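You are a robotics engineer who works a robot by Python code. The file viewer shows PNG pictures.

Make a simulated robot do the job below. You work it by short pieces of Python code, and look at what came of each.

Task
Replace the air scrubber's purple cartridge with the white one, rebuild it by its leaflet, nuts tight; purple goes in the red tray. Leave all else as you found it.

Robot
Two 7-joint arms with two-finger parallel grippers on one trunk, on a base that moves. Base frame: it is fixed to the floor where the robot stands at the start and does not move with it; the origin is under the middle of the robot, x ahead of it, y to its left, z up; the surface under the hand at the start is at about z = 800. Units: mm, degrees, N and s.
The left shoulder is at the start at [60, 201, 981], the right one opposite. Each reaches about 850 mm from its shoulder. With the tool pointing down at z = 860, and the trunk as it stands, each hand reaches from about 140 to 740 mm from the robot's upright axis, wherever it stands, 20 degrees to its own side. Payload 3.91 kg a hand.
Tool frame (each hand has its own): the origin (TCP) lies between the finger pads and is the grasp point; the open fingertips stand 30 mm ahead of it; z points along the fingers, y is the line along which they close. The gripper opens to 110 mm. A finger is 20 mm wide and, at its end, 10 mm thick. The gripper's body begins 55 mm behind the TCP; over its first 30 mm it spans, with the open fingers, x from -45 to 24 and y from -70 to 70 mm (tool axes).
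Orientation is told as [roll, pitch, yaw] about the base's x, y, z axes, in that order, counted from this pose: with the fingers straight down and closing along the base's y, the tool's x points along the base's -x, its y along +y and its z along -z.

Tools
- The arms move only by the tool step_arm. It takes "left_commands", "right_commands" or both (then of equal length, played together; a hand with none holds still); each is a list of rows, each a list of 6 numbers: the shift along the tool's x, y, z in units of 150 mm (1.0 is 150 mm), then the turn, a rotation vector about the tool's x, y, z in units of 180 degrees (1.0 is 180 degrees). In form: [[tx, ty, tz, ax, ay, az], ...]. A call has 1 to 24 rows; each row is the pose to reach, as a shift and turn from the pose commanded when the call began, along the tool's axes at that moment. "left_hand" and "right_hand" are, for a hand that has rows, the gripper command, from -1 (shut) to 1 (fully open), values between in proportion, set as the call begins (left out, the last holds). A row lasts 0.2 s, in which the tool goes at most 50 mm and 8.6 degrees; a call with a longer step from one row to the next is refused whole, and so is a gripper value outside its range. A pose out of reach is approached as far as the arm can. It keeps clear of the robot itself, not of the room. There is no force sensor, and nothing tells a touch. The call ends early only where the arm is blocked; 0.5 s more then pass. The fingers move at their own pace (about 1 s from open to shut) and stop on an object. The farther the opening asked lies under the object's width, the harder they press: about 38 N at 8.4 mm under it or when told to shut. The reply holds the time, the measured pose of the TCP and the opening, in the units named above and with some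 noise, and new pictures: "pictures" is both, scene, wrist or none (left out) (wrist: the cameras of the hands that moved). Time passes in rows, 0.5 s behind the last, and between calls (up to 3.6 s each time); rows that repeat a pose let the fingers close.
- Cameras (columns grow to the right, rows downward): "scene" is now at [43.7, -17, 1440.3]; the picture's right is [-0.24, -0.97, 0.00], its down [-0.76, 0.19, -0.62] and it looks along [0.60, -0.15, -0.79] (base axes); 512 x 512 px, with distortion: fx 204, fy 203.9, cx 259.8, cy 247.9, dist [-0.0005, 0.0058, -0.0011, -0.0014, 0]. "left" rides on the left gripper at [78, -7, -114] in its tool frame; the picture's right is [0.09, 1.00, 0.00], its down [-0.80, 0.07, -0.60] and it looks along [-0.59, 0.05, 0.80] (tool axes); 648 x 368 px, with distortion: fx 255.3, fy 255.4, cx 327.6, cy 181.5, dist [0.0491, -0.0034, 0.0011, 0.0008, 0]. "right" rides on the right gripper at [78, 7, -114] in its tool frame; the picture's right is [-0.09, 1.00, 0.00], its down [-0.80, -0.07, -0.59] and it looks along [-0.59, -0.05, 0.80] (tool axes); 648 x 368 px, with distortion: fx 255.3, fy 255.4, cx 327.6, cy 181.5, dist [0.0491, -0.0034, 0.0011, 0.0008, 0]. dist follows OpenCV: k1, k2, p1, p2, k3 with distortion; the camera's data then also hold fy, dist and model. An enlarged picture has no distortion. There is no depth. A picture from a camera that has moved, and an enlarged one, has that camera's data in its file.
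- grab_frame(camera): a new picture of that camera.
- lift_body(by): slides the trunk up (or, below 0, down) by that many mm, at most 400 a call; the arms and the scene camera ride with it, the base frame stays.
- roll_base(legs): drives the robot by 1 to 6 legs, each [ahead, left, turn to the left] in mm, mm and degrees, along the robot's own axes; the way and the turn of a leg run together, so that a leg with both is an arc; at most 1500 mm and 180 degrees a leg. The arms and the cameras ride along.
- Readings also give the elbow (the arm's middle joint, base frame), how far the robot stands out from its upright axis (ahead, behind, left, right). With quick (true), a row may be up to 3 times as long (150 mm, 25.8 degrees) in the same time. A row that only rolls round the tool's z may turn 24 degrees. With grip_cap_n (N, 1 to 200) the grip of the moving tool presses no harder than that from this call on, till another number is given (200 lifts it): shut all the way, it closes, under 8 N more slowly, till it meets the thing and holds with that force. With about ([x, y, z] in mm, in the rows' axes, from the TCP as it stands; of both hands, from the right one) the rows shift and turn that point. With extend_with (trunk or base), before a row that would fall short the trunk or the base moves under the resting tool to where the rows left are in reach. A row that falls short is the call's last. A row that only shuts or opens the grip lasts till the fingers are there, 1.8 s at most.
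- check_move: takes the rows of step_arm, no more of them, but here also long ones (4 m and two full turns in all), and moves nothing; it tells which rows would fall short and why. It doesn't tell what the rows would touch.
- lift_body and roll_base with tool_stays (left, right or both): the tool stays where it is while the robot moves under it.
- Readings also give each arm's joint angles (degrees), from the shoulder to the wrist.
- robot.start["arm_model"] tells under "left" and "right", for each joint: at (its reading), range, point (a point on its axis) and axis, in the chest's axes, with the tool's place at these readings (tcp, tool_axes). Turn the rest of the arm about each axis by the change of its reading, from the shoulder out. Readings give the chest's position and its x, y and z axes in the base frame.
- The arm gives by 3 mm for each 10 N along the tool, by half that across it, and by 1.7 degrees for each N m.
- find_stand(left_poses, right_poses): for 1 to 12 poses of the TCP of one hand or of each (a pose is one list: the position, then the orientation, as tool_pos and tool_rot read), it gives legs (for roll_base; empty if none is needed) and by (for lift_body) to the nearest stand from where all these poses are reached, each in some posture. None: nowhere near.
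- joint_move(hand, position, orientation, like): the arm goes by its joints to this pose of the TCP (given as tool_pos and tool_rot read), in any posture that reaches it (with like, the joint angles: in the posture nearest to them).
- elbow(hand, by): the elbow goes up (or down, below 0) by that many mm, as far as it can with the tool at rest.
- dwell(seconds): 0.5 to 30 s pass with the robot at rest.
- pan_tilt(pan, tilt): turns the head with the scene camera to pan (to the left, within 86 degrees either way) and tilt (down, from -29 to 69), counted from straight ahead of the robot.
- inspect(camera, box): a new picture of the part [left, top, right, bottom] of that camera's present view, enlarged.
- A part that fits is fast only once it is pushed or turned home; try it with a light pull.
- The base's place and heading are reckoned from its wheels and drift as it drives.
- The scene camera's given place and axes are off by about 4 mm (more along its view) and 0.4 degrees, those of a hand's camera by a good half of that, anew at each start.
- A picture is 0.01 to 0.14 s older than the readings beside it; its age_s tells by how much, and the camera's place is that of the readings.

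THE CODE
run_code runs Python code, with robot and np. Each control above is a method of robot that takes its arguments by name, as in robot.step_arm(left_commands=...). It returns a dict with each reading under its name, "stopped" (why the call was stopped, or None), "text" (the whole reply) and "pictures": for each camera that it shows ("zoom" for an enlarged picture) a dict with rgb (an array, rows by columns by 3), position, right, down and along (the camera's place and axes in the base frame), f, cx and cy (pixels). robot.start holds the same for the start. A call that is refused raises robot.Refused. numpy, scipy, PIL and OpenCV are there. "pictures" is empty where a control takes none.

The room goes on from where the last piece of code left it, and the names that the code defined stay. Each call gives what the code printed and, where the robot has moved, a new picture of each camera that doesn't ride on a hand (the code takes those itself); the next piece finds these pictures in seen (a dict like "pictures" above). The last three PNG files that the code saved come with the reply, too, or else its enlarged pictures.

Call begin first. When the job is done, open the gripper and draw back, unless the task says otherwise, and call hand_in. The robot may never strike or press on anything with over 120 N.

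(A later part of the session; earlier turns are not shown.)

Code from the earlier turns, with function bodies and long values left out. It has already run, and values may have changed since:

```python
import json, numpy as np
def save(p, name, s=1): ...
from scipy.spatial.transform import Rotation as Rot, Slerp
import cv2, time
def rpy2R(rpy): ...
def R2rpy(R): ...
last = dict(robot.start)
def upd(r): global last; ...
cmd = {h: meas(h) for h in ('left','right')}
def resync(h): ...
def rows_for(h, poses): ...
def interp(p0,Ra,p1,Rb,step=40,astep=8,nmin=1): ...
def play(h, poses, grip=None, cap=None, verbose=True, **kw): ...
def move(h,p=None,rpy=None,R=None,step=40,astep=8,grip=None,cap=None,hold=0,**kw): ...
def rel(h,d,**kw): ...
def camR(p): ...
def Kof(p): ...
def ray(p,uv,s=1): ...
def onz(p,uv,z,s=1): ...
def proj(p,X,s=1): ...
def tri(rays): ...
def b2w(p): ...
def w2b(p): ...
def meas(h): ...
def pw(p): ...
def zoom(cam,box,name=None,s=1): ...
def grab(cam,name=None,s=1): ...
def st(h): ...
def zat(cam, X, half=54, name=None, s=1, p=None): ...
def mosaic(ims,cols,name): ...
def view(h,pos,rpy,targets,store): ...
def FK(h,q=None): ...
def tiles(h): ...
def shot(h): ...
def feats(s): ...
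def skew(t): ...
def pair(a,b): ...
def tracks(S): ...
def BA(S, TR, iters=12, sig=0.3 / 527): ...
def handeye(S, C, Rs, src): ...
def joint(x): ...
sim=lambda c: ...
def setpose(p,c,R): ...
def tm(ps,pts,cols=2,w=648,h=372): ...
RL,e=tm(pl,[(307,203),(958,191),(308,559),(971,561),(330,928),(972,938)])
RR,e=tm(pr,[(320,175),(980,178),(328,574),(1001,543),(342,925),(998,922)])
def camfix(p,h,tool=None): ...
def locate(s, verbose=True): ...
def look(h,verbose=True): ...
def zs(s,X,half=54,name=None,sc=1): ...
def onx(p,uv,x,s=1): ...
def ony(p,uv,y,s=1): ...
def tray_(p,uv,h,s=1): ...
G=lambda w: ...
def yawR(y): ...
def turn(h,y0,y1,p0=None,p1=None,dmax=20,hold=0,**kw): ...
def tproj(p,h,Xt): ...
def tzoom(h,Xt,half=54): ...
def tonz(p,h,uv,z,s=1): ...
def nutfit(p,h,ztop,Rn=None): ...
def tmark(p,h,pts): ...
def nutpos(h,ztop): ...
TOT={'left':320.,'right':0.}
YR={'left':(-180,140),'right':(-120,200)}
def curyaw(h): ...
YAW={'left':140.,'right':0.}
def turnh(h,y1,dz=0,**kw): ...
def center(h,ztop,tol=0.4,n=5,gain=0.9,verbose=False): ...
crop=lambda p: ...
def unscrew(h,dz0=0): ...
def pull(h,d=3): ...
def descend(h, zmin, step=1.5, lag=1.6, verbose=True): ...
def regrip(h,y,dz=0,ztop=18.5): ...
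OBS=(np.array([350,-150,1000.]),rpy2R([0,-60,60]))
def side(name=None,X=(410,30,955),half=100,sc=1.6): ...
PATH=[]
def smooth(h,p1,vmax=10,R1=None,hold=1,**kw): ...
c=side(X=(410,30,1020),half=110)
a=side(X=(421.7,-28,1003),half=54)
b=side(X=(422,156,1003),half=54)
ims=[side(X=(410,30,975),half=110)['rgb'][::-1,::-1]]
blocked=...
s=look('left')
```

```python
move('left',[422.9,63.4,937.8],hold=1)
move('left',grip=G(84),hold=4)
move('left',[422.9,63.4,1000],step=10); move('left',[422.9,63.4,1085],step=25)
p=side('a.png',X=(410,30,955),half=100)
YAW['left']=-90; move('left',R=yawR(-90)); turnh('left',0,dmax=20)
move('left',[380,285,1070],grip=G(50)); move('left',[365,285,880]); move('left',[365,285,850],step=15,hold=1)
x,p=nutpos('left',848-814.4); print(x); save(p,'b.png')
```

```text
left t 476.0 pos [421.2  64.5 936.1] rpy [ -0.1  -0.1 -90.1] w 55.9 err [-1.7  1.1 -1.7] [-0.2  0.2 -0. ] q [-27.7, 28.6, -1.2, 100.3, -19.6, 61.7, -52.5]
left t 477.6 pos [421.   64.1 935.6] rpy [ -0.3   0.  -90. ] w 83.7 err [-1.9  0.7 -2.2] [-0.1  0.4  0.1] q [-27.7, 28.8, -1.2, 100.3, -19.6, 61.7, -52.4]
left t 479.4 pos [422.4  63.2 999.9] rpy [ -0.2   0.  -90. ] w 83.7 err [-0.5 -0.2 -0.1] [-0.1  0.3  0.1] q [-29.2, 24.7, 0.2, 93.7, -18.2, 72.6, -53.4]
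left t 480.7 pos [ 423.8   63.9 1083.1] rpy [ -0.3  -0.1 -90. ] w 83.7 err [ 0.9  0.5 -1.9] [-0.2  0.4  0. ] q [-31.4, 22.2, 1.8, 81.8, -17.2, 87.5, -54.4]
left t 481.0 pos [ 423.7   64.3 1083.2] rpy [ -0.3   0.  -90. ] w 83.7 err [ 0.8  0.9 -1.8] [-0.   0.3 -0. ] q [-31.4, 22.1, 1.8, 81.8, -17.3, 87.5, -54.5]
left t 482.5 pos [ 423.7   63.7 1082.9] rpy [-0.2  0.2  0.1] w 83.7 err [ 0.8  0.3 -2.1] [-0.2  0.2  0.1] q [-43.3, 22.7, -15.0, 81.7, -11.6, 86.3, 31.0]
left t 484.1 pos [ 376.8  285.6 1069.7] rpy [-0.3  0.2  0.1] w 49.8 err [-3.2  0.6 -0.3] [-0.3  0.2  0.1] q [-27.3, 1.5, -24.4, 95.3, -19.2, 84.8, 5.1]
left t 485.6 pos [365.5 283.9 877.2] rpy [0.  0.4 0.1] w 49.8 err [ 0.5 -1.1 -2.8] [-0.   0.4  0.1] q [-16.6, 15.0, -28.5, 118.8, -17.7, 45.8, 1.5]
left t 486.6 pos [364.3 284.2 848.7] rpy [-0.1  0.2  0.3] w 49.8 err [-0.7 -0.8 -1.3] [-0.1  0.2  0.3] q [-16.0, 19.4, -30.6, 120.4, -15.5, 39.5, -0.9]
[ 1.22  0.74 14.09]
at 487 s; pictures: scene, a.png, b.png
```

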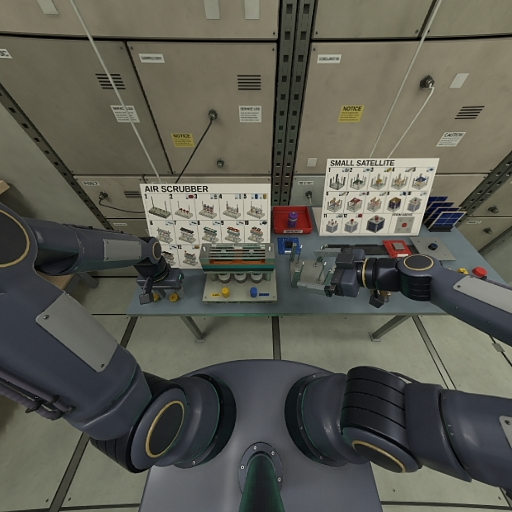

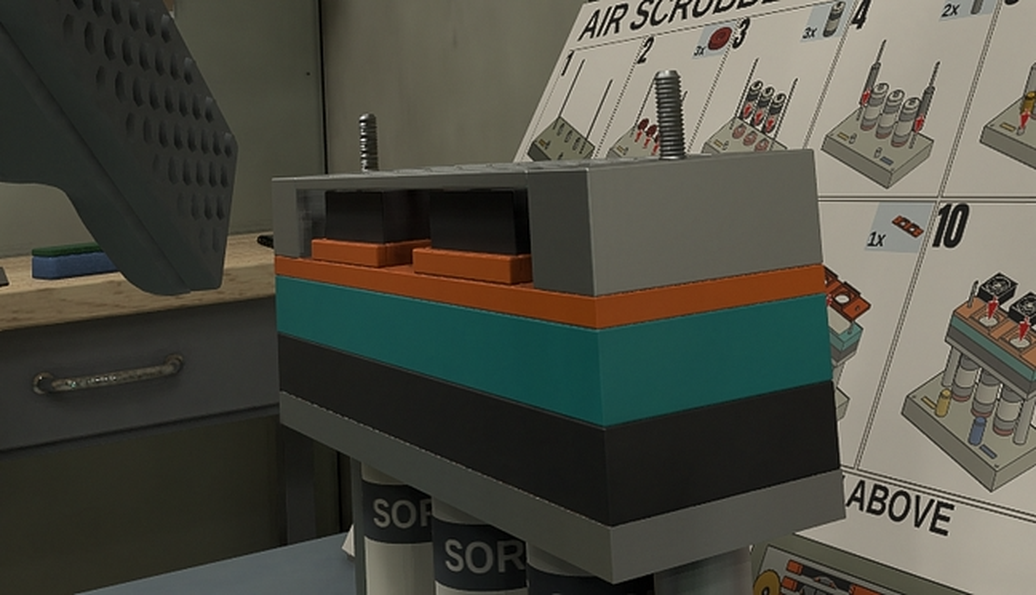

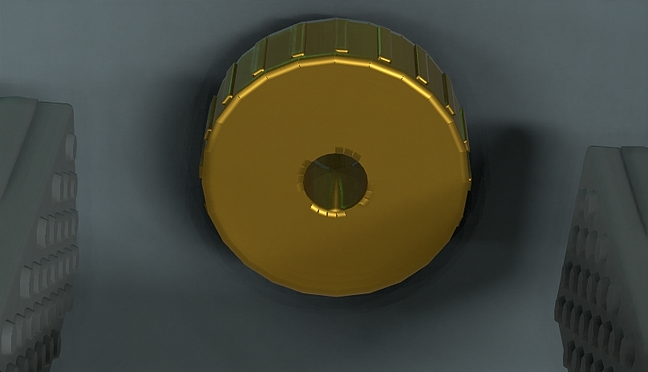

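```python
move('right',OBS[0]+[-15,-26,0],hold=1)
move('left',[364.3,285.4,834.6],step=8,hold=2)
x,p=center('left',18,tol=0.5,n=4,gain=0.6,verbose=True)
move('left',grip=-1,cap=200,hold=4); x,p=nutpos('left',18); print(x); ims=[p['rgb']]
rel('left',[0,0,30],step=10); move('left',[365,285,1075]); move('left',[422,100,1085]); move('left',[422,-28,1085])
YAW['left']=0; turnh('left',115,dmax=20)
move('left',[422.1,-28.6,1060],step=15,hold=2)
s=look('left'); x,p=nutpos('left',18); print(x); ims.append(p['rgb'])
q=zs(s,RR,54); ims.append(q['rgb']); print(proj(q,RR)); ims.append(side(X=(421.7,-28,1010),half=54)['rgb'][::-1,::-1])
mosaic(ims,2,'a.png')
```

```text
right t 487.5 pos [ 332.  -174.  1001.2] rpy [ -0.6 -60.1  60.3] w 109.5 err [-3.   2.   1.2] [-0.1 -0.3 -0.2] q [-52.1, -25.2, -59.6, 134.8, 25.3, 37.6, -92.4]
left t 489.1 pos [364.2 284.  831.9] rpy [-0.1  0.3  0.2] w 49.8 err [-0.1 -1.4 -2.7] [-0.1  0.3  0.2] q [-14.4, 21.8, -30.2, 120.9, -14.8, 36.4, -1.7]
nut in tool [ 1.97  0.13 14.01] read [364.23 284.04 831.9 ] fk [364.6  283.37 828.65]
nut in tool [ 0.59 -0.43 13.99] read [363.16 285.98 832.7 ] fk [362.92 283.85 829.03]
nut in tool [-0.09  0.02 14.01] read [362.73 285.71 833.6 ] fk [362.75 283.12 828.9 ]
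left t 492.4 pos [362.5 286.  833.2] rpy [-0.1  0.4 -0.1] w 26.1 err [-0.2  0.7 -1.4] [-0.1  0.4 -0.1] q [-14.3, 21.5, -30.3, 121.4, -15.0, 36.2, -1.9]
[-1.46 -0.22 13.83]
left t 493.4 pos [360.7 284.  863. ] rpy [-0.1  0.4 -0.1] w 26.1 err [-2.  -1.3 -1.6] [-0.1  0.4 -0.1] q [-17.3, 16.7, -30.7, 120.2, -16.6, 42.5, -0.1]
left t 495.1 pos [ 362.6  286.2 1073.7] rpy [-0.1  0.4 -0.1] w 26.0 err [-2.4  1.2 -1.3] [-0.1  0.4 -0.1] q [-28.0, -1.1, -23.6, 96.8, -20.4, 86.2, 6.1]
left t 497.4 pos [ 419.3  101.4 1087.4] rpy [-0.1  0.3 -0.1] w 26.0 err [-2.7  1.4  2.4] [-0.1  0.3 -0.1] q [-40.7, 18.8, -15.6, 84.0, -12.9, 86.9, 27.1]
left t 498.6 pos [ 420.8  -28.2 1084.3] rpy [ 0.   0.4 -0.1] w 26.0 err [-1.2 -0.2 -0.7] [ 0.   0.4 -0.1] q [-48.3, 32.5, -11.1, 72.2, -9.5, 88.5, 39.5]
left t 500.4 pos [ 421.8  -27.6 1082.9] rpy [  0.1  -0.2 115.1] w 26.0 err [-0.2  0.4 -2.1] [0.1 0.2 0.1] q [-63.4, 36.3, -37.1, 72.6, 3.6, 87.7, 144.6]
left t 501.3 pos [ 420.9  -27.4 1059. ] rpy [  0.1  -0.1 114.8] w 26.0 err [-1.2  1.2 -1. ] [ 0.   0.1 -0.2] q [-63.2, 36.7, -36.9, 76.7, 3.8, 83.2, 144.3]
left vis tcp [ 420.69  -28.81 1057.95] rpy [  0.1   -0.19 114.99] | read [ 420.91  -27.45 1059.  ] | cmd [ 422.1  -28.6 1060. ] in 92 sd [0.29 0.2  0.18]
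[ 0.18 -0.33 13.39]
[[323.83 189.66]]
at 501 s; pictures: scene, a.png
```

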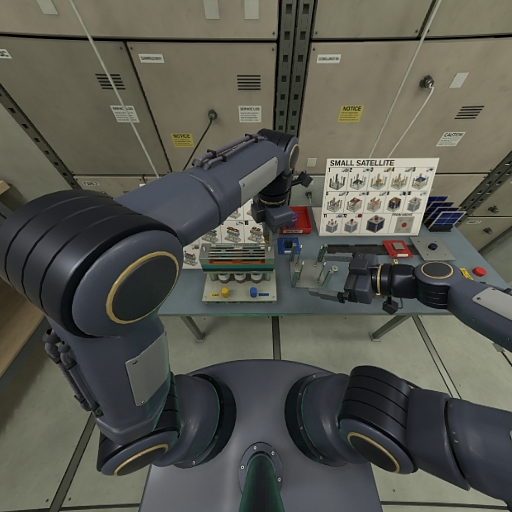

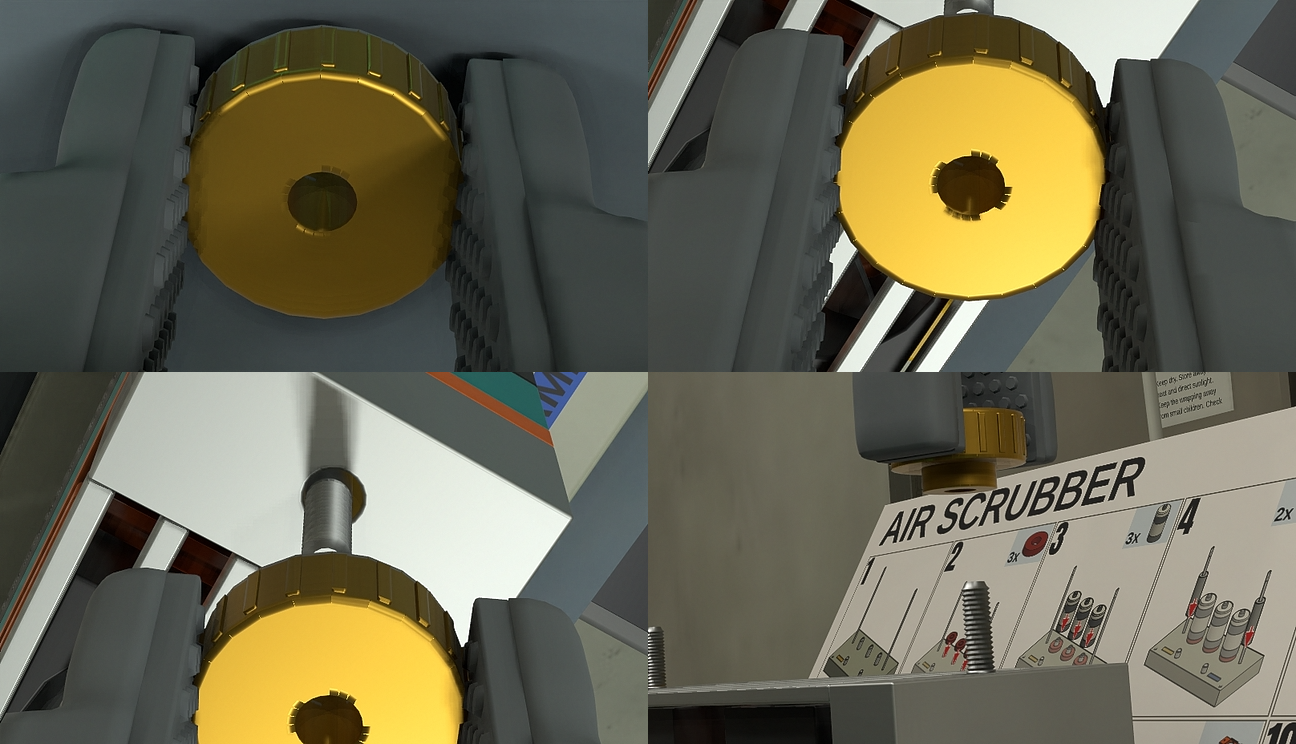

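```python
move('left',[422.8,-30,1043],step=8,hold=1)
s=look('left'); x,p=nutpos('left',21.3); print(x, s['vis'][0][:2]+cmd['left'][1][:2,:2]@x[:2])
q=side(X=(421.7,-28,1010),half=54)
mosaic([p['rgb'],q['rgb'][::-1,::-1]],2,'a.png')
```

```text
left t 502.3 pos [ 421.7  -29.2 1041.1] rpy [  0.1  -0.1 114.8] w 26.0 err [-1.1  0.8 -1.9] [ 0.   0.1 -0.2] q [-62.8, 37.4, -36.7, 78.8, 4.1, 80.4, 144.1]
left vis tcp [ 421.93  -29.77 1040.83] rpy [  0.14  -0.16 114.97] | read [ 421.69  -29.18 1041.1 ] | cmd [ 422.8  -30.  1043. ] in 82 sd [0.24 0.17 0.16]
[-1.77 -0.26 13.74] [421.42 -28.06]
at 502 s; pictures: scene, a.png
```

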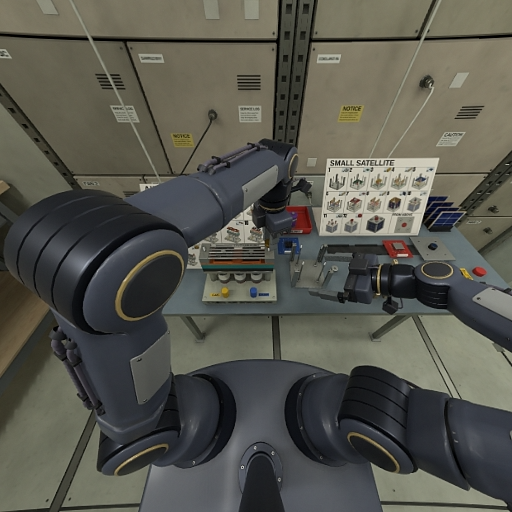

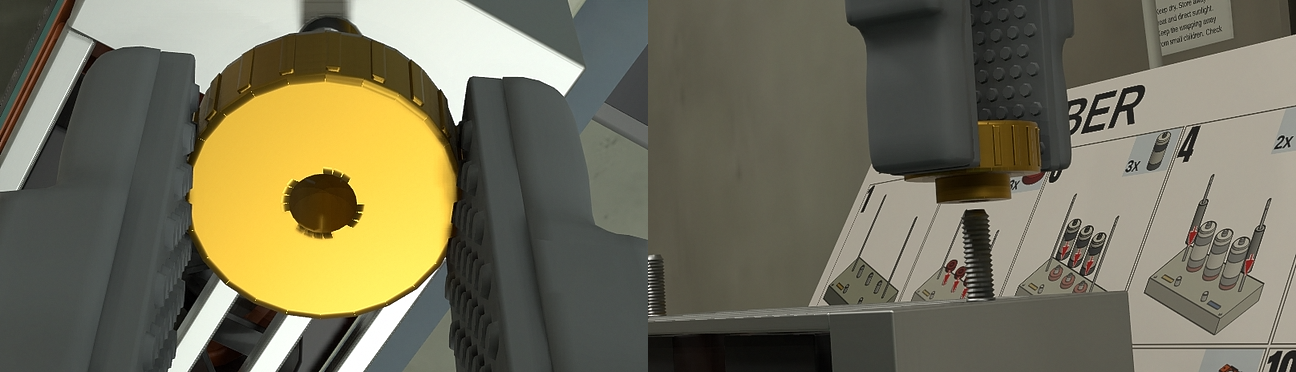

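```python
print(descend('left',1020,step=2,lag=1.9))
s=look('left'); x,p=nutpos('left',21.3); print(x)
q=side(X=(421.7,-28,1000),half=54)
mosaic([p['rgb'],q['rgb'][::-1,::-1]],2,'a.png')
```

```text
z cmd 1043.0 read 1041.1 fk 1038.5 lag 0.0
  z cmd 1041.0 read 1038.5 fk 1036.3 lag -0.3
  z cmd 1039.0 read 1037.2 fk 1035.5 lag 0.7
  z cmd 1037.0 read 1034.7 fk 1031.7 lag -0.3
  z cmd 1035.0 read 1033.8 fk 1029.9 lag 0.3
  z cmd 1033.0 read 1031.5 fk 1028.9 lag 0.7
  z cmd 1031.0 read 1029.0 fk 1026.1 lag 0.0
  z cmd 1029.0 read 1027.2 fk 1024.8 lag 0.5
  z cmd 1027.0 read 1024.7 fk 1022.1 lag -0.1
  z cmd 1025.0 read 1024.3 fk 1021.2 lag 1.2
  z cmd 1023.0 read 1024.3 fk 1021.8 lag 3.5
True
left vis tcp [ 422.14  -29.63 1024.09] rpy [ -0.06  -0.21 115.02] | read [ 422.66  -28.91 1024.3 ] | cmd [ 422.8  -30.  1023. ] in 75 sd [0.28 0.19 0.16]
[-1.62 -0.25 13.76]
at 507 s; pictures: scene, a.png
```

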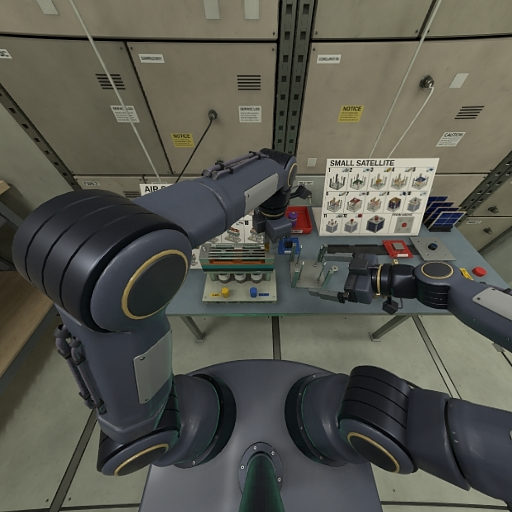

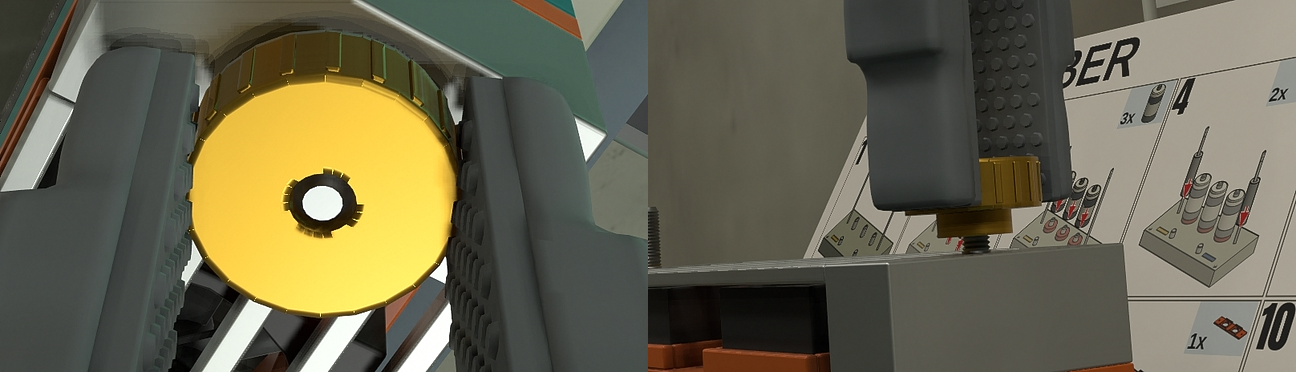

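```python
ZT=17.6
move('left',[422.8,-30,1026],hold=1,verbose=False)
move('left',grip=G(42),hold=3,verbose=False)
move('left',[422.2,-28.6,1022.2],hold=1)
x,p=center('left',ZT,tol=0.6,n=4,gain=0.5,verbose=True)
move('left',grip=-1,hold=3)
rel('left',[0,0,-1.2],hold=1)
TOT['left']=0
def yawlag(h):
    return float(np.degrees(Rot.from_matrix(meas(h)[1]@cmd[h][1].T).as_rotvec())[2])
def sidegap(X): return side(X=(X[0],X[1],995),half=54)['rgb'][::-1,::-1][30:350,160:484]
ims=[]
for y1 in (10,-95,-200):
    d=YAW['left']-y1; turnh('left',y1,dz=-d/360,dmax=15,hold=1); TOT['left']+=d; print(FK('left'))
    x,p=nutpos('left',ZT); ims+= [crop(p),sidegap(RR)]
rel('left',[0,0,1.2],verbose=False)
p,rose=pull('left',2.5); ims+= [crop(p),sidegap(RR)]
mosaic(ims,4,'a.png')
```

```text
left t 509.6 pos [ 419.3  -26.8 1020.3] rpy [  0.1   0.1 115. ] w 42.0 err [-2.9  1.8 -1.9] [-0.1  0.  -0. ] q [-62.7, 37.6, -36.5, 82.5, 4.3, 76.4, 143.9]
nut in tool [ 0.2  -2.05 13.89] read [ 419.26  -26.8  1020.3 ] fk [ 419.24  -27.74 1017.31]
nut in tool [-0.17 -0.63 13.82] read [ 421.89  -27.49 1021.2 ] fk [ 421.16  -28.04 1018.36]
nut in tool [-0.61 -0.62 13.9 ] read [ 421.96  -28.22 1020.5 ] fk [ 421.03  -28.09 1017.21]
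nut in tool [-0.4   0.7  13.94] read [ 422.41  -26.33 1019.8 ] fk [ 421.91  -26.87 1016.78]
left t 513.3 pos [ 420.9  -26.6 1020.7] rpy [  0.1  -0.1 114.9] w 25.8 err [-2.3  1.  -1.5] [ 0.   0.1 -0.1] q [-62.5, 37.8, -36.5, 82.1, 4.3, 76.6, 143.7]
left t 514.0 pos [ 420.9  -26.7 1020.8] rpy [  0.2  -0.2 114.9] w 25.8 err [-2.2  0.9 -0.2] [ 0.1  0.3 -0.1] q [-62.4, 37.9, -36.5, 81.9, 4.3, 76.9, 143.7]
left t 515.8 pos [ 422.8  -26.7 1020.9] rpy [ 0.  -0.1  9.6] w 25.8 err [-0.4  0.9  0.2] [ 0.  -0.1 -0.4] q [-47.2, 33.8, -11.9, 82.1, -9.7, 76.9, 49.5]
[ 421.88  -28.08 1017.3 ]
left t 517.5 pos [ 421.   -28.2 1019.4] rpy [ -0.1  -0.1 -95.4] w 25.8 err [-2.2 -0.6 -1. ] [-0.1  0.1 -0.4] q [-32.1, 33.7, 10.9, 82.2, -20.9, 79.1, -46.7]
[ 421.16  -29.15 1016.91]
left t 519.6 pos [ 421.4  -27.7 1019.5] rpy [  0.   -0.3 159.8] w 25.8 err [-1.7 -0.1 -0.6] [ 0.1  0.3 -0.2] q [-19.4, 36.6, 31.0, 82.1, -31.3, 83.2, -143.9]
[ 420.73  -27.78 1017.39]
pull: rose fk 0.27 read 0.0
at 521 s; pictures: scene, a.png
```

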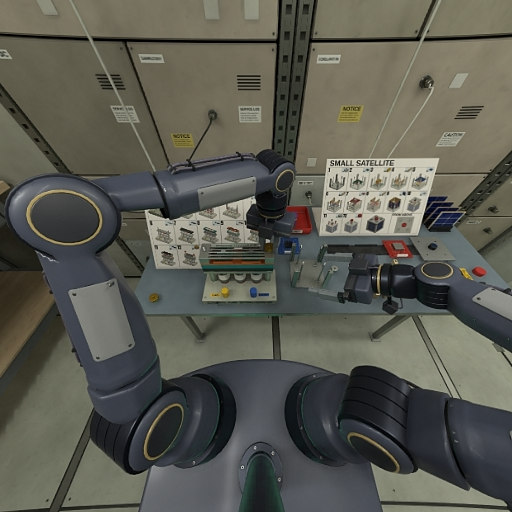

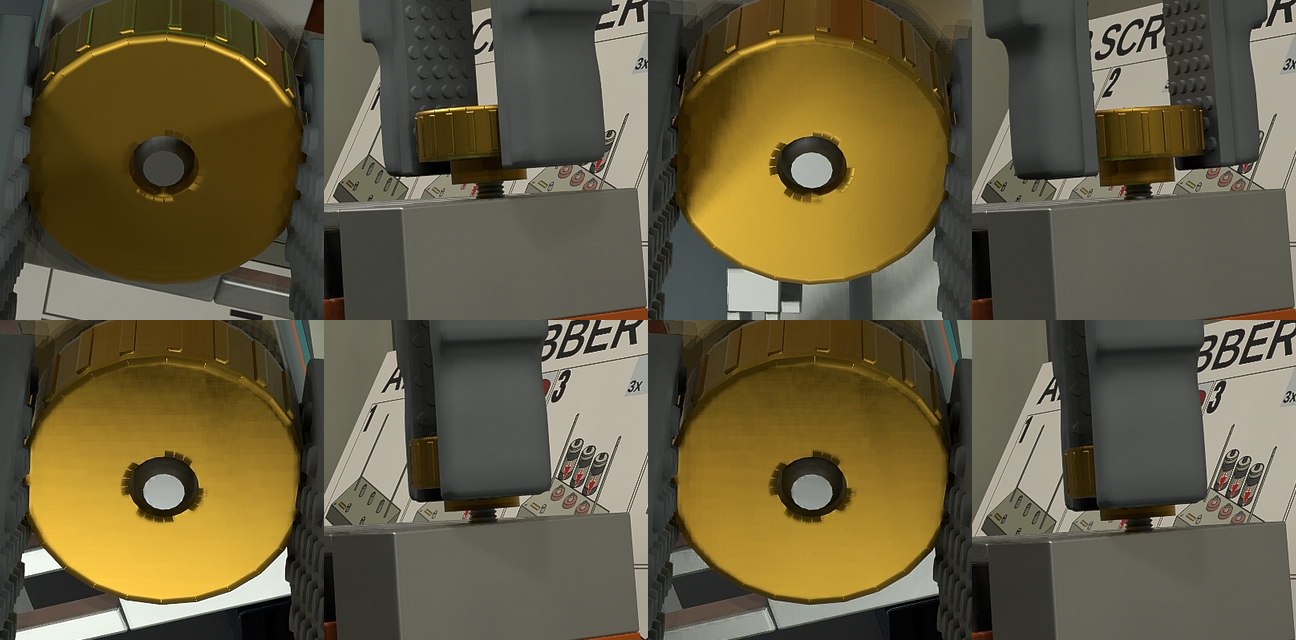

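```python
def screw(h,X,dz0=0,b=None):
    a=YR[h][1]; 
    if b is None: b=YR[h][0]
    x=regrip(h,a,dz0,ZT); z0=FK(h)[2]; w=last[h+'_width']; x0,p0=nutpos(h,ZT)
    turnh(h,b,dz=(b-a)/360*1.0,dmax=20,hold=1,verbose=False); TOT[h]+=a-b
    z1=FK(h)[2]; x1,p=nutpos(h,ZT)
    print(h,'turns',round(TOT[h]/360,2),'ctr',x,'w',w,last[h+'_width'],'fkz',z0.round(2),z1.round(2),'read',meas(h)[0],'cmd',cmd[h][0],'nut',x1,'lag',round(yawlag(h),2))
    return [crop(p0),crop(p),sidegap(X)]
ims=[]
for i in range(3): ims+=screw('left',RR,dz0=-0.3 if i==0 else 0)
mosaic(ims,3,'a.png')
```

```text
left turns 1.75 ctr [ 0.28  0.36 13.84] w 26.5 26.3 fkz 1016.25 1015.83 read [ 421.46  -26.37 1018.1 ] cmd [ 422.74  -26.77 1020.15] nut [ 0.12 -0.28 13.84] lag -0.4
left turns 2.62 ctr [ 0.54  0.02 13.97] w 26.8 26.8 fkz 1013.78 1012.68 read [ 420.39  -27.22 1016.3 ] cmd [ 422.74  -26.77 1019.28] nut [ 0.86 -0.27 13.91] lag -0.2
left turns 3.5 ctr [ 0.23 -0.2  13.92] w 26.5 26.4 fkz 1014.47 1014.06 read [ 420.71  -27.2  1016.4 ] cmd [ 422.74  -26.77 1018.4 ] nut [ 0.78 -0.28 13.92] lag -0.5
at 551 s; pictures: scene, a.png
```

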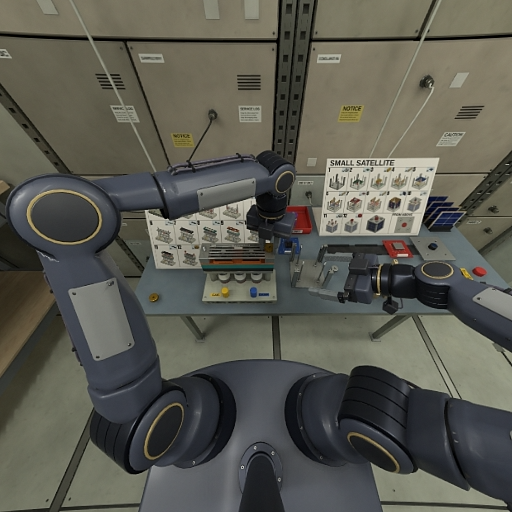

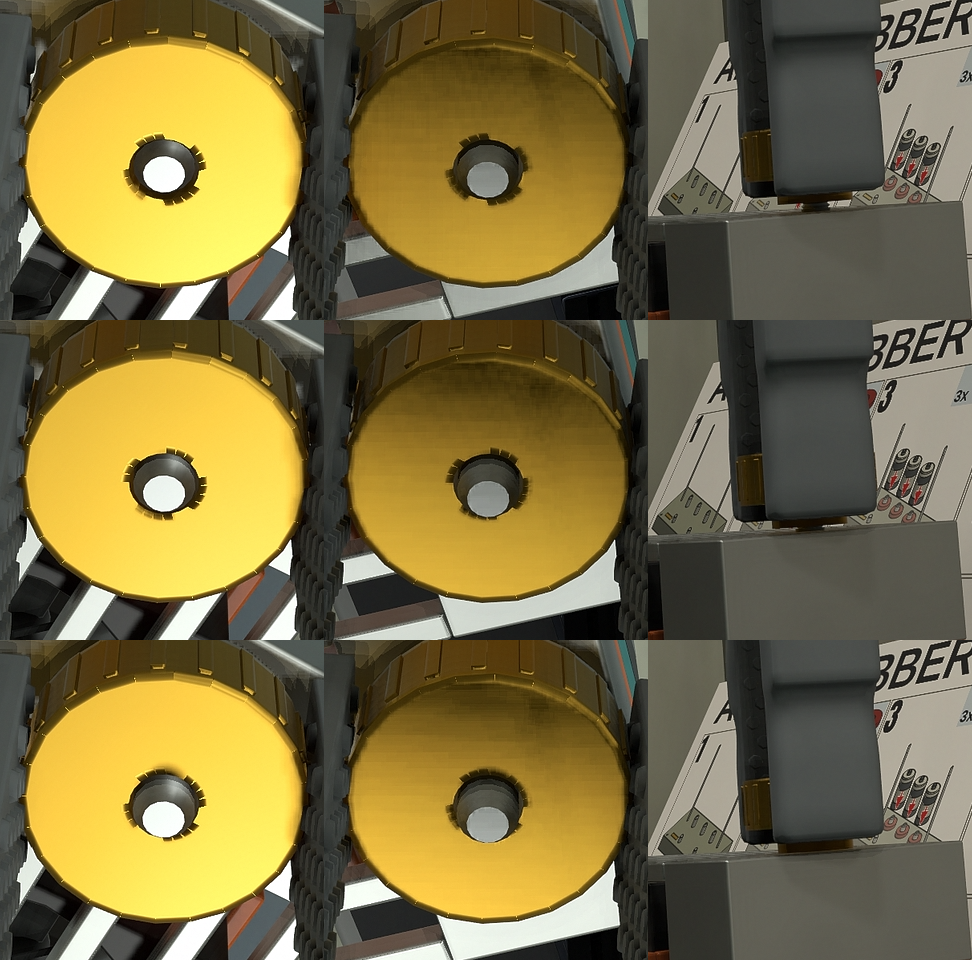

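```python
def ribs(p,h,c,ztop):
    # unwrap the near side of the nut's rim
    th=np.radians(np.arange(-50,50,0.25)); zs_=np.arange(2.5,7.5,0.25)
    TH,ZZ=np.meshgrid(th,zs_)
    pts=np.c_[c[0]+14.2*np.cos(TH).ravel(),c[1]+14.2*np.sin(TH).ravel(),ztop+ZZ.ravel()]
    uv=tproj(p,h,pts).astype(np.float32).reshape(len(zs_),len(th),2)
    g=cv2.remap(cv2.cvtColor(p['rgb'],cv2.COLOR_RGB2GRAY).astype(np.float32),uv[...,0],uv[...,1],cv2.INTER_LINEAR).mean(0)
    g=np.log(g+3); e=np.abs(g-cv2.GaussianBlur(g[None],(0,0),6)[0]); e=cv2.GaussianBlur(e[None],(0,0),2)[0]
    return e-e.mean()
def slip(a,b):
    sh=np.arange(-44,45); sc=[np.dot(a[44:-44],np.roll(b,-k)[44:-44]) for k in sh]
    return sh[int(np.argmax(sc))]*0.25
def final(h,X,step=10,maxdeg=310):
    x0,p0=nutpos(h,ZT); r0=ribs(p0,h,x0,ZT); ims=[crop(p0)]; base=[]; tot=0
    while tot<maxdeg:
        turnh(h,YAW[h]-step,dz=-step/360,dmax=10,verbose=False); tot+=step; TOT[h]+=step
        x,p=nutpos(h,ZT); r=ribs(p,h,x0,ZT); sl=slip(r0,r); r0=r; lag=yawlag(h)
        b=np.median(base) if base else -0.3
        print('turns %.2f yaw %.0f lag %.2f slip %.1f w %.1f'%(TOT[h]/360,YAW[h],lag,sl,last[h+'_width']))
        ims.append(crop(p))
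        if lag-b>0.6 or abs(sl)>2.5: break
        base.append(lag)
    return ims
x=regrip('left',115,0.6,ZT); print(x); st('left')
ims=final('left',RR)
mosaic([ims[0]]+ims[-2:]+[sidegap(RR)],4,'a.png')
```

```text
[ 0.49 -0.13 13.88]
left t 556.4 pos [ 421.5  -26.  1016.8] rpy [  0.2  -0.1 115. ] w 26.2 err [-1.2  0.8 -2.2] [0.  0.2 0. ] q [-61.7, 37.6, -35.4, 82.8, 3.7, 75.9, 144.2]
turns 3.53 yaw 105 lag -0.00 slip 0.0 w 26.2
turns 3.56 yaw 95 lag 0.10 slip 0.0 w 26.2
turns 3.58 yaw 85 lag 0.10 slip -0.2 w 26.1
turns 3.61 yaw 75 lag 0.10 slip 0.0 w 26.1
turns 3.64 yaw 65 lag 0.10 slip 0.0 w 26.1
turns 3.67 yaw 55 lag 0.30 slip 0.0 w 26.1
turns 3.69 yaw 45 lag 0.40 slip 0.0 w 26.1
turns 3.72 yaw 35 lag 0.30 slip 0.0 w 26.1
turns 3.75 yaw 25 lag 0.00 slip 0.0 w 26.1
turns 3.78 yaw 15 lag 0.20 slip -0.2 w 26.1
turns 3.81 yaw 5 lag 0.30 slip 0.0 w 26.1
turns 3.83 yaw -5 lag 0.10 slip 0.0 w 26.1
turns 3.86 yaw -15 lag 0.30 slip 0.0 w 26.1
turns 3.89 yaw -25 lag 0.40 slip 0.0 w 26.1
turns 3.92 yaw -35 lag 0.10 slip 0.0 w 26.1
turns 3.94 yaw -45 lag 0.10 slip 0.0 w 26.1
turns 3.97 yaw -55 lag 0.20 slip 0.0 w 26.1
turns 4.00 yaw -65 lag 0.30 slip 0.0 w 26.1
turns 4.03 yaw -75 lag 0.20 slip 0.0 w 26.1
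turns 4.06 yaw -85 lag 0.10 slip 0.0 w 26.1
turns 4.08 yaw -95 lag 0.10 slip 0.0 w 26.1
turns 4.11 yaw -105 lag 0.10 slip -0.2 w 26.1
turns 4.14 yaw -115 lag 0.30 slip -0.2 w 26.1
turns 4.17 yaw -125 lag 0.30 slip 0.0 w 26.1
turns 4.19 yaw -135 lag 0.20 slip -0.2 w 26.1
turns 4.22 yaw -145 lag 0.40 slip 0.0 w 26.1
turns 4.25 yaw -155 lag 0.40 slip 0.0 w 26.1
turns 4.28 yaw -165 lag 0.40 slip -0.2 w 26.1
turns 4.31 yaw -175 lag 0.40 slip -0.2 w 26.1
turns 4.33 yaw -185 lag 0.70 slip -0.2 w 26.1
turns 4.36 yaw -195 lag 1.00 slip -4.0 w 26.0
at 573 s; pictures: scene, a.png
```

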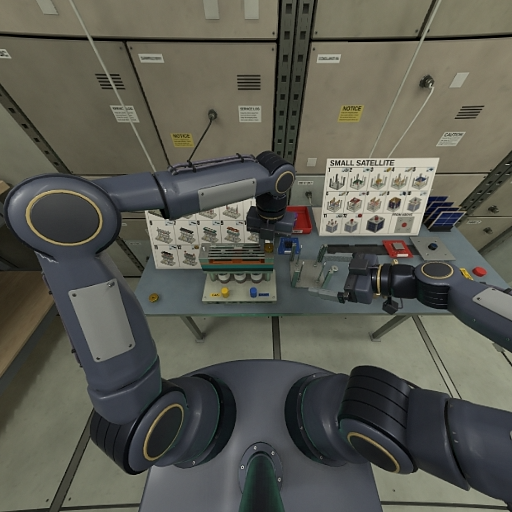

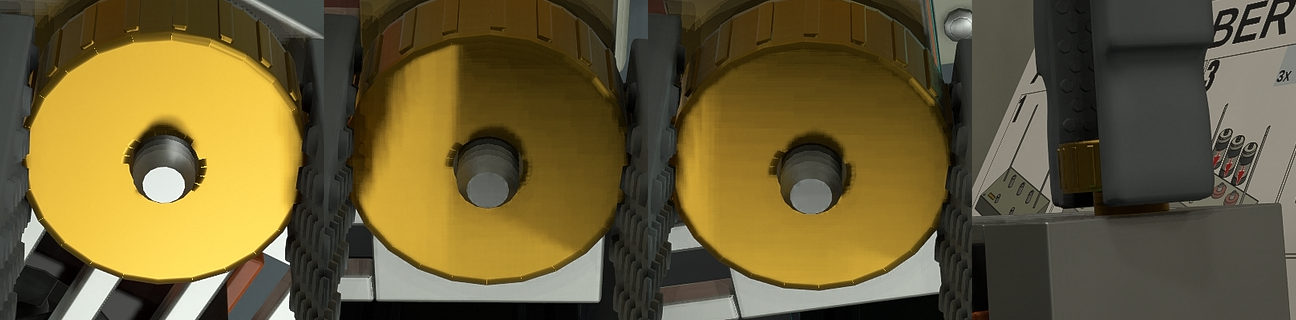

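```python
def snug(h,n=4,step=5):
    x0,p0=nutpos(h,ZT); r0=ribs(p0,h,x0,ZT); ims=[crop(p0)]; print('lag0',yawlag(h))
    for i in range(n):
        turnh(h,YAW[h]-step,dmax=5,verbose=False)
        x,p=nutpos(h,ZT); r=ribs(p,h,x0,ZT); sl=slip(r0,r); r0=r
        print('yaw %.0f lag %.2f slip %.1f w %.1f'%(YAW[h],yawlag(h),sl,last[h+'_width']),x); ims.append(crop(p))
    return ims
x=regrip('left',0,0.3,ZT); print(x); st('left')
ims=snug('left')
move('left',grip=G(44),hold=3); move('left',cmd['left'][0]+[0,0,45],step=10,hold=1)
q=side(X=(421.7,-28,995),half=54)
mosaic(ims+[q['rgb'][::-1,::-1][30:350,160:484]],3,'a.png')
```

```text
[-0.51 -0.11 13.9 ]
left t 578.5 pos [ 420.3  -28.1 1017. ] rpy [ 0.2  0.1 -0.2] w 26.5 err [-2.5 -0.1 -1.4] [ 0.2  0.1 -0.2] q [-45.4, 33.8, -9.1, 82.5, -11.2, 76.8, 40.8]
lag0 -0.20017427907738777
yaw -5 lag 0.10 slip -4.5 w 26.0 [-0.79 -0.25 13.5 ]
yaw -10 lag 0.40 slip -4.5 w 25.7 [-0.44 -0.26 13.7 ]
yaw -15 lag 0.90 slip -4.5 w 26.3 [-0.51 -0.22 13.36]
yaw -20 lag 0.80 slip -5.0 w 26.5 [-0.4  -0.21 13.53]
left t 582.3 pos [ 421.1  -25.9 1018.7] rpy [ -0.2   0.3 -20.2] w 43.7 err [-1.7  2.1  0.3] [-0.1  0.4 -0.2] q [-42.2, 33.4, -4.6, 82.5, -13.2, 77.1, 22.2]
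left t 583.8 pos [ 420.3  -26.  1063.1] rpy [ -0.4   0.1 -20.3] w 43.7 err [-2.4  2.  -0.3] [-0.3  0.2 -0.3] q [-43.3, 32.0, -4.2, 76.2, -12.9, 84.9, 21.9]
at 584 s; pictures: scene, a.png
```

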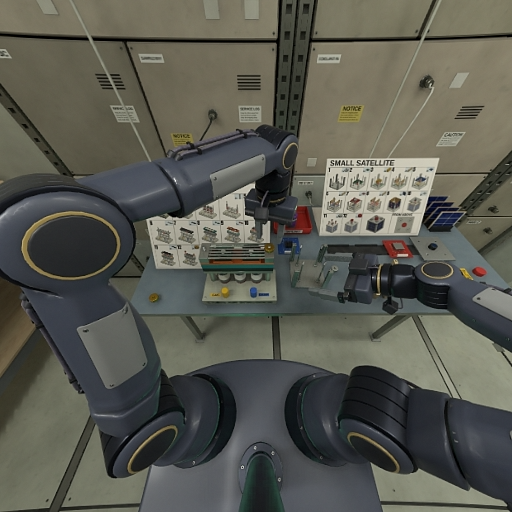

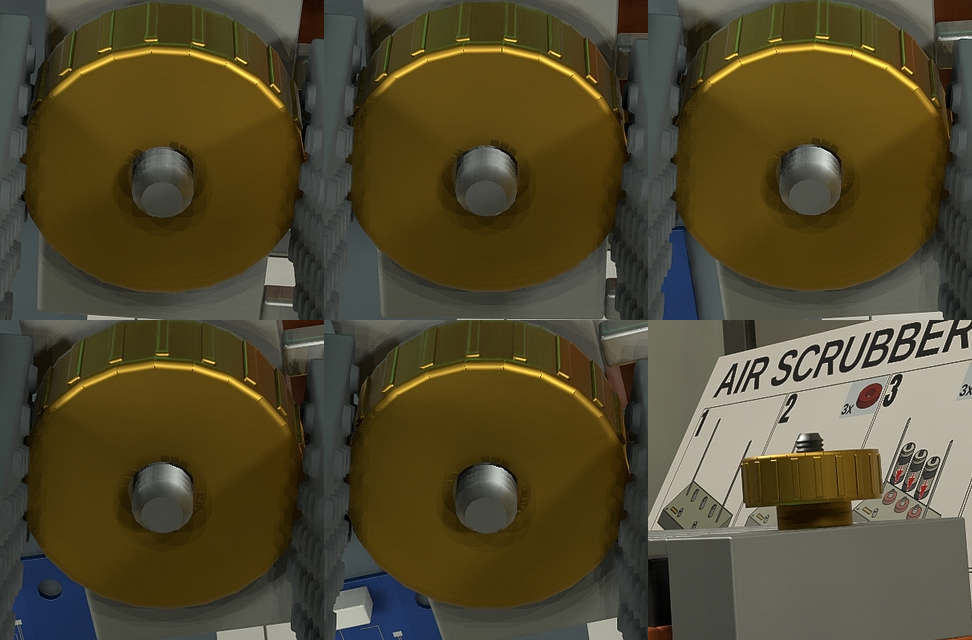

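```python
rel('left',[0,0,22]); turnh('left',0,dmax=20,verbose=False)
move('left',[400,200,1085],grip=G(50)); move('left',[365,350,1070]); move('left',[364.5,350,880]); move('left',[364.5,350,845],step=15,hold=1)
move('left',[364.5,350,833.6],step=6,hold=2)
x,p=center('left',17.3,tol=0.6,n=4,gain=0.5,verbose=True)
move('left',grip=-1,cap=20,hold=5); x,p=nutpos('left',17.3); print(x); ims=[p['rgb']]
rel('left',[0,0,30],step=10); x,p=nutpos('left',17.3); print(x); ims.append(p['rgb'])
mosaic(ims,2,'a.png')
```

```text
left t 584.5 pos [ 422.4  -27.2 1085.4] rpy [ -0.4   0.2 -20.3] w 43.7 err [-0.4  0.8 -0. ] [-0.3  0.3 -0.3] q [-43.7, 32.2, -4.0, 72.2, -12.8, 88.9, 21.5]
left t 586.8 pos [ 400.3  201.9 1085. ] rpy [-0.2 -0.1  0.2] w 49.7 err [0.3 1.9 0. ] [-0.2 -0.1  0.2] q [-30.4, 8.1, -15.3, 90.7, -17.0, 86.8, 17.0]
left t 588.1 pos [ 362.1  353.5 1071.7] rpy [-0.3 -0.1  0.2] w 49.7 err [-2.9  3.5  1.7] [-0.3 -0.1  0.2] q [-17.5, -1.2, -25.1, 93.2, -20.1, 85.3, -6.3]
left t 589.6 pos [361.8 352.3 879.9] rpy [-0.1  0.1  0.2] w 49.7 err [-2.7  2.3 -0.1] [-0.1  0.1  0.2] q [-9.5, 14.0, -33.5, 114.4, -14.7, 47.0, -13.2]
left t 591.6 pos [363.3 350.1 842.8] rpy [-0.1  0.1  0.2] w 49.7 err [-1.2  0.1 -2.2] [-0.1  0.1  0.2] q [-6.3, 19.3, -32.5, 116.2, -12.5, 39.7, -14.8]
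left t 592.4 pos [362.  350.1 832.5] rpy [-0.1  0.1  0.2] w 49.7 err [-2.5  0.1 -1.1] [-0.1  0.1  0.2] q [-5.0, 20.9, -32.1, 116.6, -11.7, 37.6, -15.6]
nut in tool [ 0.13 -0.22 14.03] read [361.99 350.1  832.5 ] fk [363.14 349.96 828.88]
left t 595.0 pos [362.2 350.4 832.6] rpy [-0.1  0.3  0.1] w 26.3 err [-2.3  0.4 -1. ] [-0.1  0.3  0.1] q [-5.1, 21.1, -32.1, 116.4, -11.8, 37.9, -15.5]
[-0.13 -0.23 13.75]
left t 596.1 pos [363.3 351.1 861.4] rpy [0.  0.2 0. ] w 26.3 err [-1.2  1.1 -2.2] [-0.   0.2  0. ] q [-7.9, 16.6, -32.8, 115.2, -13.8, 43.6, -13.8]
[-0.16 -0.23 13.72]
at 596 s; pictures: scene, a.png
```

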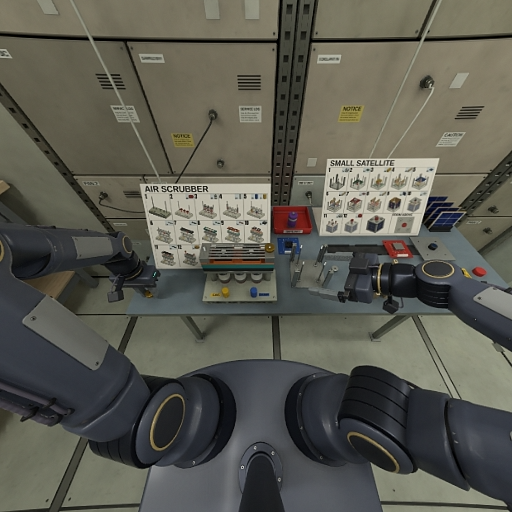

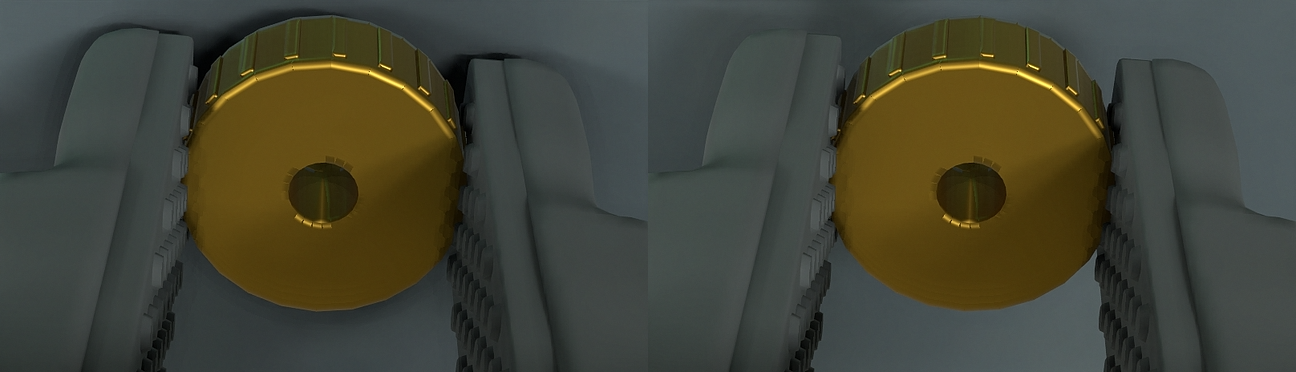

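```python
move('left',[365,350,1070],step=30); move('left',[422.3,155.5,1075],step=30)
YR['left']=(-180,140); turnh('left',140,dmax=20)
move('left',[422.6,155.3,1050],step=12,hold=1)
move('left',[422.6,155.3,1040],step=8,hold=1)
s=look('left'); x,p=nutpos('left',17.6); print(x, s['vis'][0][:2]+cmd['left'][1][:2,:2]@x[:2], RL)
q=side(X=(422,156,1010),half=54)
mosaic([p['rgb'],q['rgb'][::-1,::-1]],2,'a.png')
```

```text
left t 598.0 pos [ 364.9  351.4 1069. ] rpy [0.  0.2 0. ] w 26.3 err [-0.1  1.4 -1. ] [-0.   0.2  0. ] q [-19.0, -0.7, -26.5, 93.3, -20.2, 85.1, -6.0]
left t 600.7 pos [ 421.6  156.4 1075.8] rpy [0.  0.2 0. ] w 26.3 err [-0.7  0.9  0.8] [-0.   0.2  0. ] q [-34.8, 14.9, -16.6, 87.4, -14.7, 85.1, 20.7]
left t 602.6 pos [ 421.1  156.8 1076.2] rpy [  0.   0. 140.] w 26.3 err [-1.2  1.3  1.2] [ 0.  0. -0.] q [-48.5, 16.5, -34.2, 87.5, -10.2, 84.2, 156.4]
left t 604.4 pos [ 421.7  156.2 1048.8] rpy [  0.   -0.1 139.7] w 26.3 err [-0.9  0.9 -1.2] [ 0.1  0.1 -0.3] q [-49.1, 17.6, -36.7, 91.8, -9.2, 78.8, 155.1]
left t 605.2 pos [ 420.5  157.2 1037.4] rpy [  0.1  -0.1 139.7] w 26.3 err [-2.1  1.9 -2.6] [-0.   0.1 -0.3] q [-48.7, 18.0, -36.8, 93.2, -9.1, 77.0, 155.0]
left vis tcp [ 421.87  156.01 1037.96] rpy [ -0.03  -0.05 139.69] | read [ 420.51  157.21 1037.4 ] | cmd [ 422.6  155.3 1040. ] in 39 sd [0.31 0.28 0.28]
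[-0.45 -0.18 13.74] [421.64 156.44] [ 422.11  156.14 1002.86]
at 605 s; pictures: scene, a.png
```

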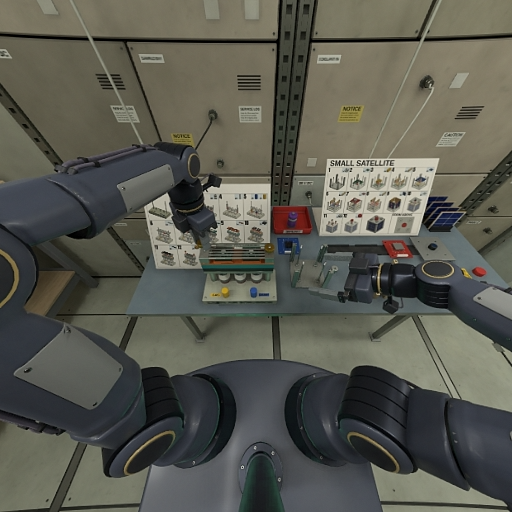

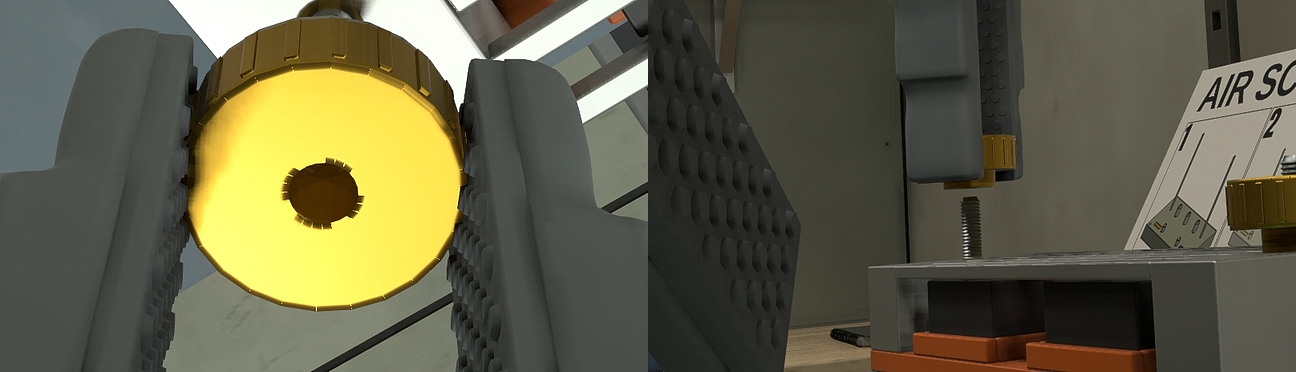

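```python
rel('left',[0.3,-0.2,-2],verbose=False)
print(descend('left',1017,step=2,lag=1.9))
s=look('left'); x,p=nutpos('left',ZT); print(x); ims=[crop(p),sidegap(RL)]
assert s['vis'][0][2]<1022.5
move('left',[cmd['left'][0][0],cmd['left'][0][1],s['vis'][0][2]+2.1-1.3],hold=1,cap=200)
TOT['left']=0
for y1 in (-20,-180):
    d=YAW['left']-y1; turnh('left',y1,dz=-d/360,dmax=15,hold=1); TOT['left']+=d; print(FK('left'))
    x,p=nutpos('left',ZT); ims+= [crop(p),sidegap(RL)]
rel('left',[0,0,1.3],verbose=False)
p,rose=pull('left',2.5); ims+= [crop(p),sidegap(RL)]
mosaic(ims,4,'a.png')
```

```text
z cmd 1038.0 read 1037.0 fk 1032.4 lag 0.0
  z cmd 1036.0 read 1035.0 fk 1031.4 lag 0.5
  z cmd 1034.0 read 1033.5 fk 1028.7 lag 0.4
  z cmd 1032.0 read 1030.7 fk 1027.6 lag 0.5
  z cmd 1030.0 read 1028.7 fk 1025.3 lag 0.3
  z cmd 1028.0 read 1027.9 fk 1023.1 lag 0.8
  z cmd 1026.0 read 1025.4 fk 1020.9 lag 0.5
  z cmd 1024.0 read 1023.6 fk 1019.4 lag 0.8
  z cmd 1022.0 read 1020.9 fk 1017.1 lag 0.3
  z cmd 1020.0 read 1020.9 fk 1016.2 lag 1.9
  z cmd 1018.0 read 1020.9 fk 1015.7 lag 3.6
True
left vis tcp [ 421.45  155.61 1020.78] rpy [ -0.17  -0.02 139.66] | read [ 421.04  156.66 1020.9 ] | cmd [ 422.9  155.1 1018. ] in 45 sd [0.28 0.25 0.24]
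[-0.4  -0.24 13.71]
left t 611.2 pos [ 421.   156.8 1020.9] rpy [  0.    0.  139.7] w 25.9 err [-1.9  1.7 -0.7] [ 0.   0.  -0.3] q [-48.0, 18.8, -36.7, 95.7, -8.9, 73.6, 154.9]
left t 614.1 pos [ 421.6  156.3 1020.4] rpy [ -0.   -0.1 -20.2] w 25.9 err [-1.3  1.2 -0.7] [-0.  -0.1 -0.2] q [-27.4, 16.1, -10.4, 95.7, -16.9, 75.1, 2.4]
[ 422.66  155.75 1015.63]
left t 616.8 pos [ 422.   156.4 1020.2] rpy [  -0.2   -0.2 -180. ] w 25.8 err [-0.9  1.3 -0.5] [ 0.2  0.2 -0. ] q [-11.7, 16.1, 9.0, 95.7, -21.8, 76.9, -152.9]
[ 421.99  154.96 1016.41]
pull: rose fk 0.37 read 0.0
at 619 s; pictures: scene, a.png
```

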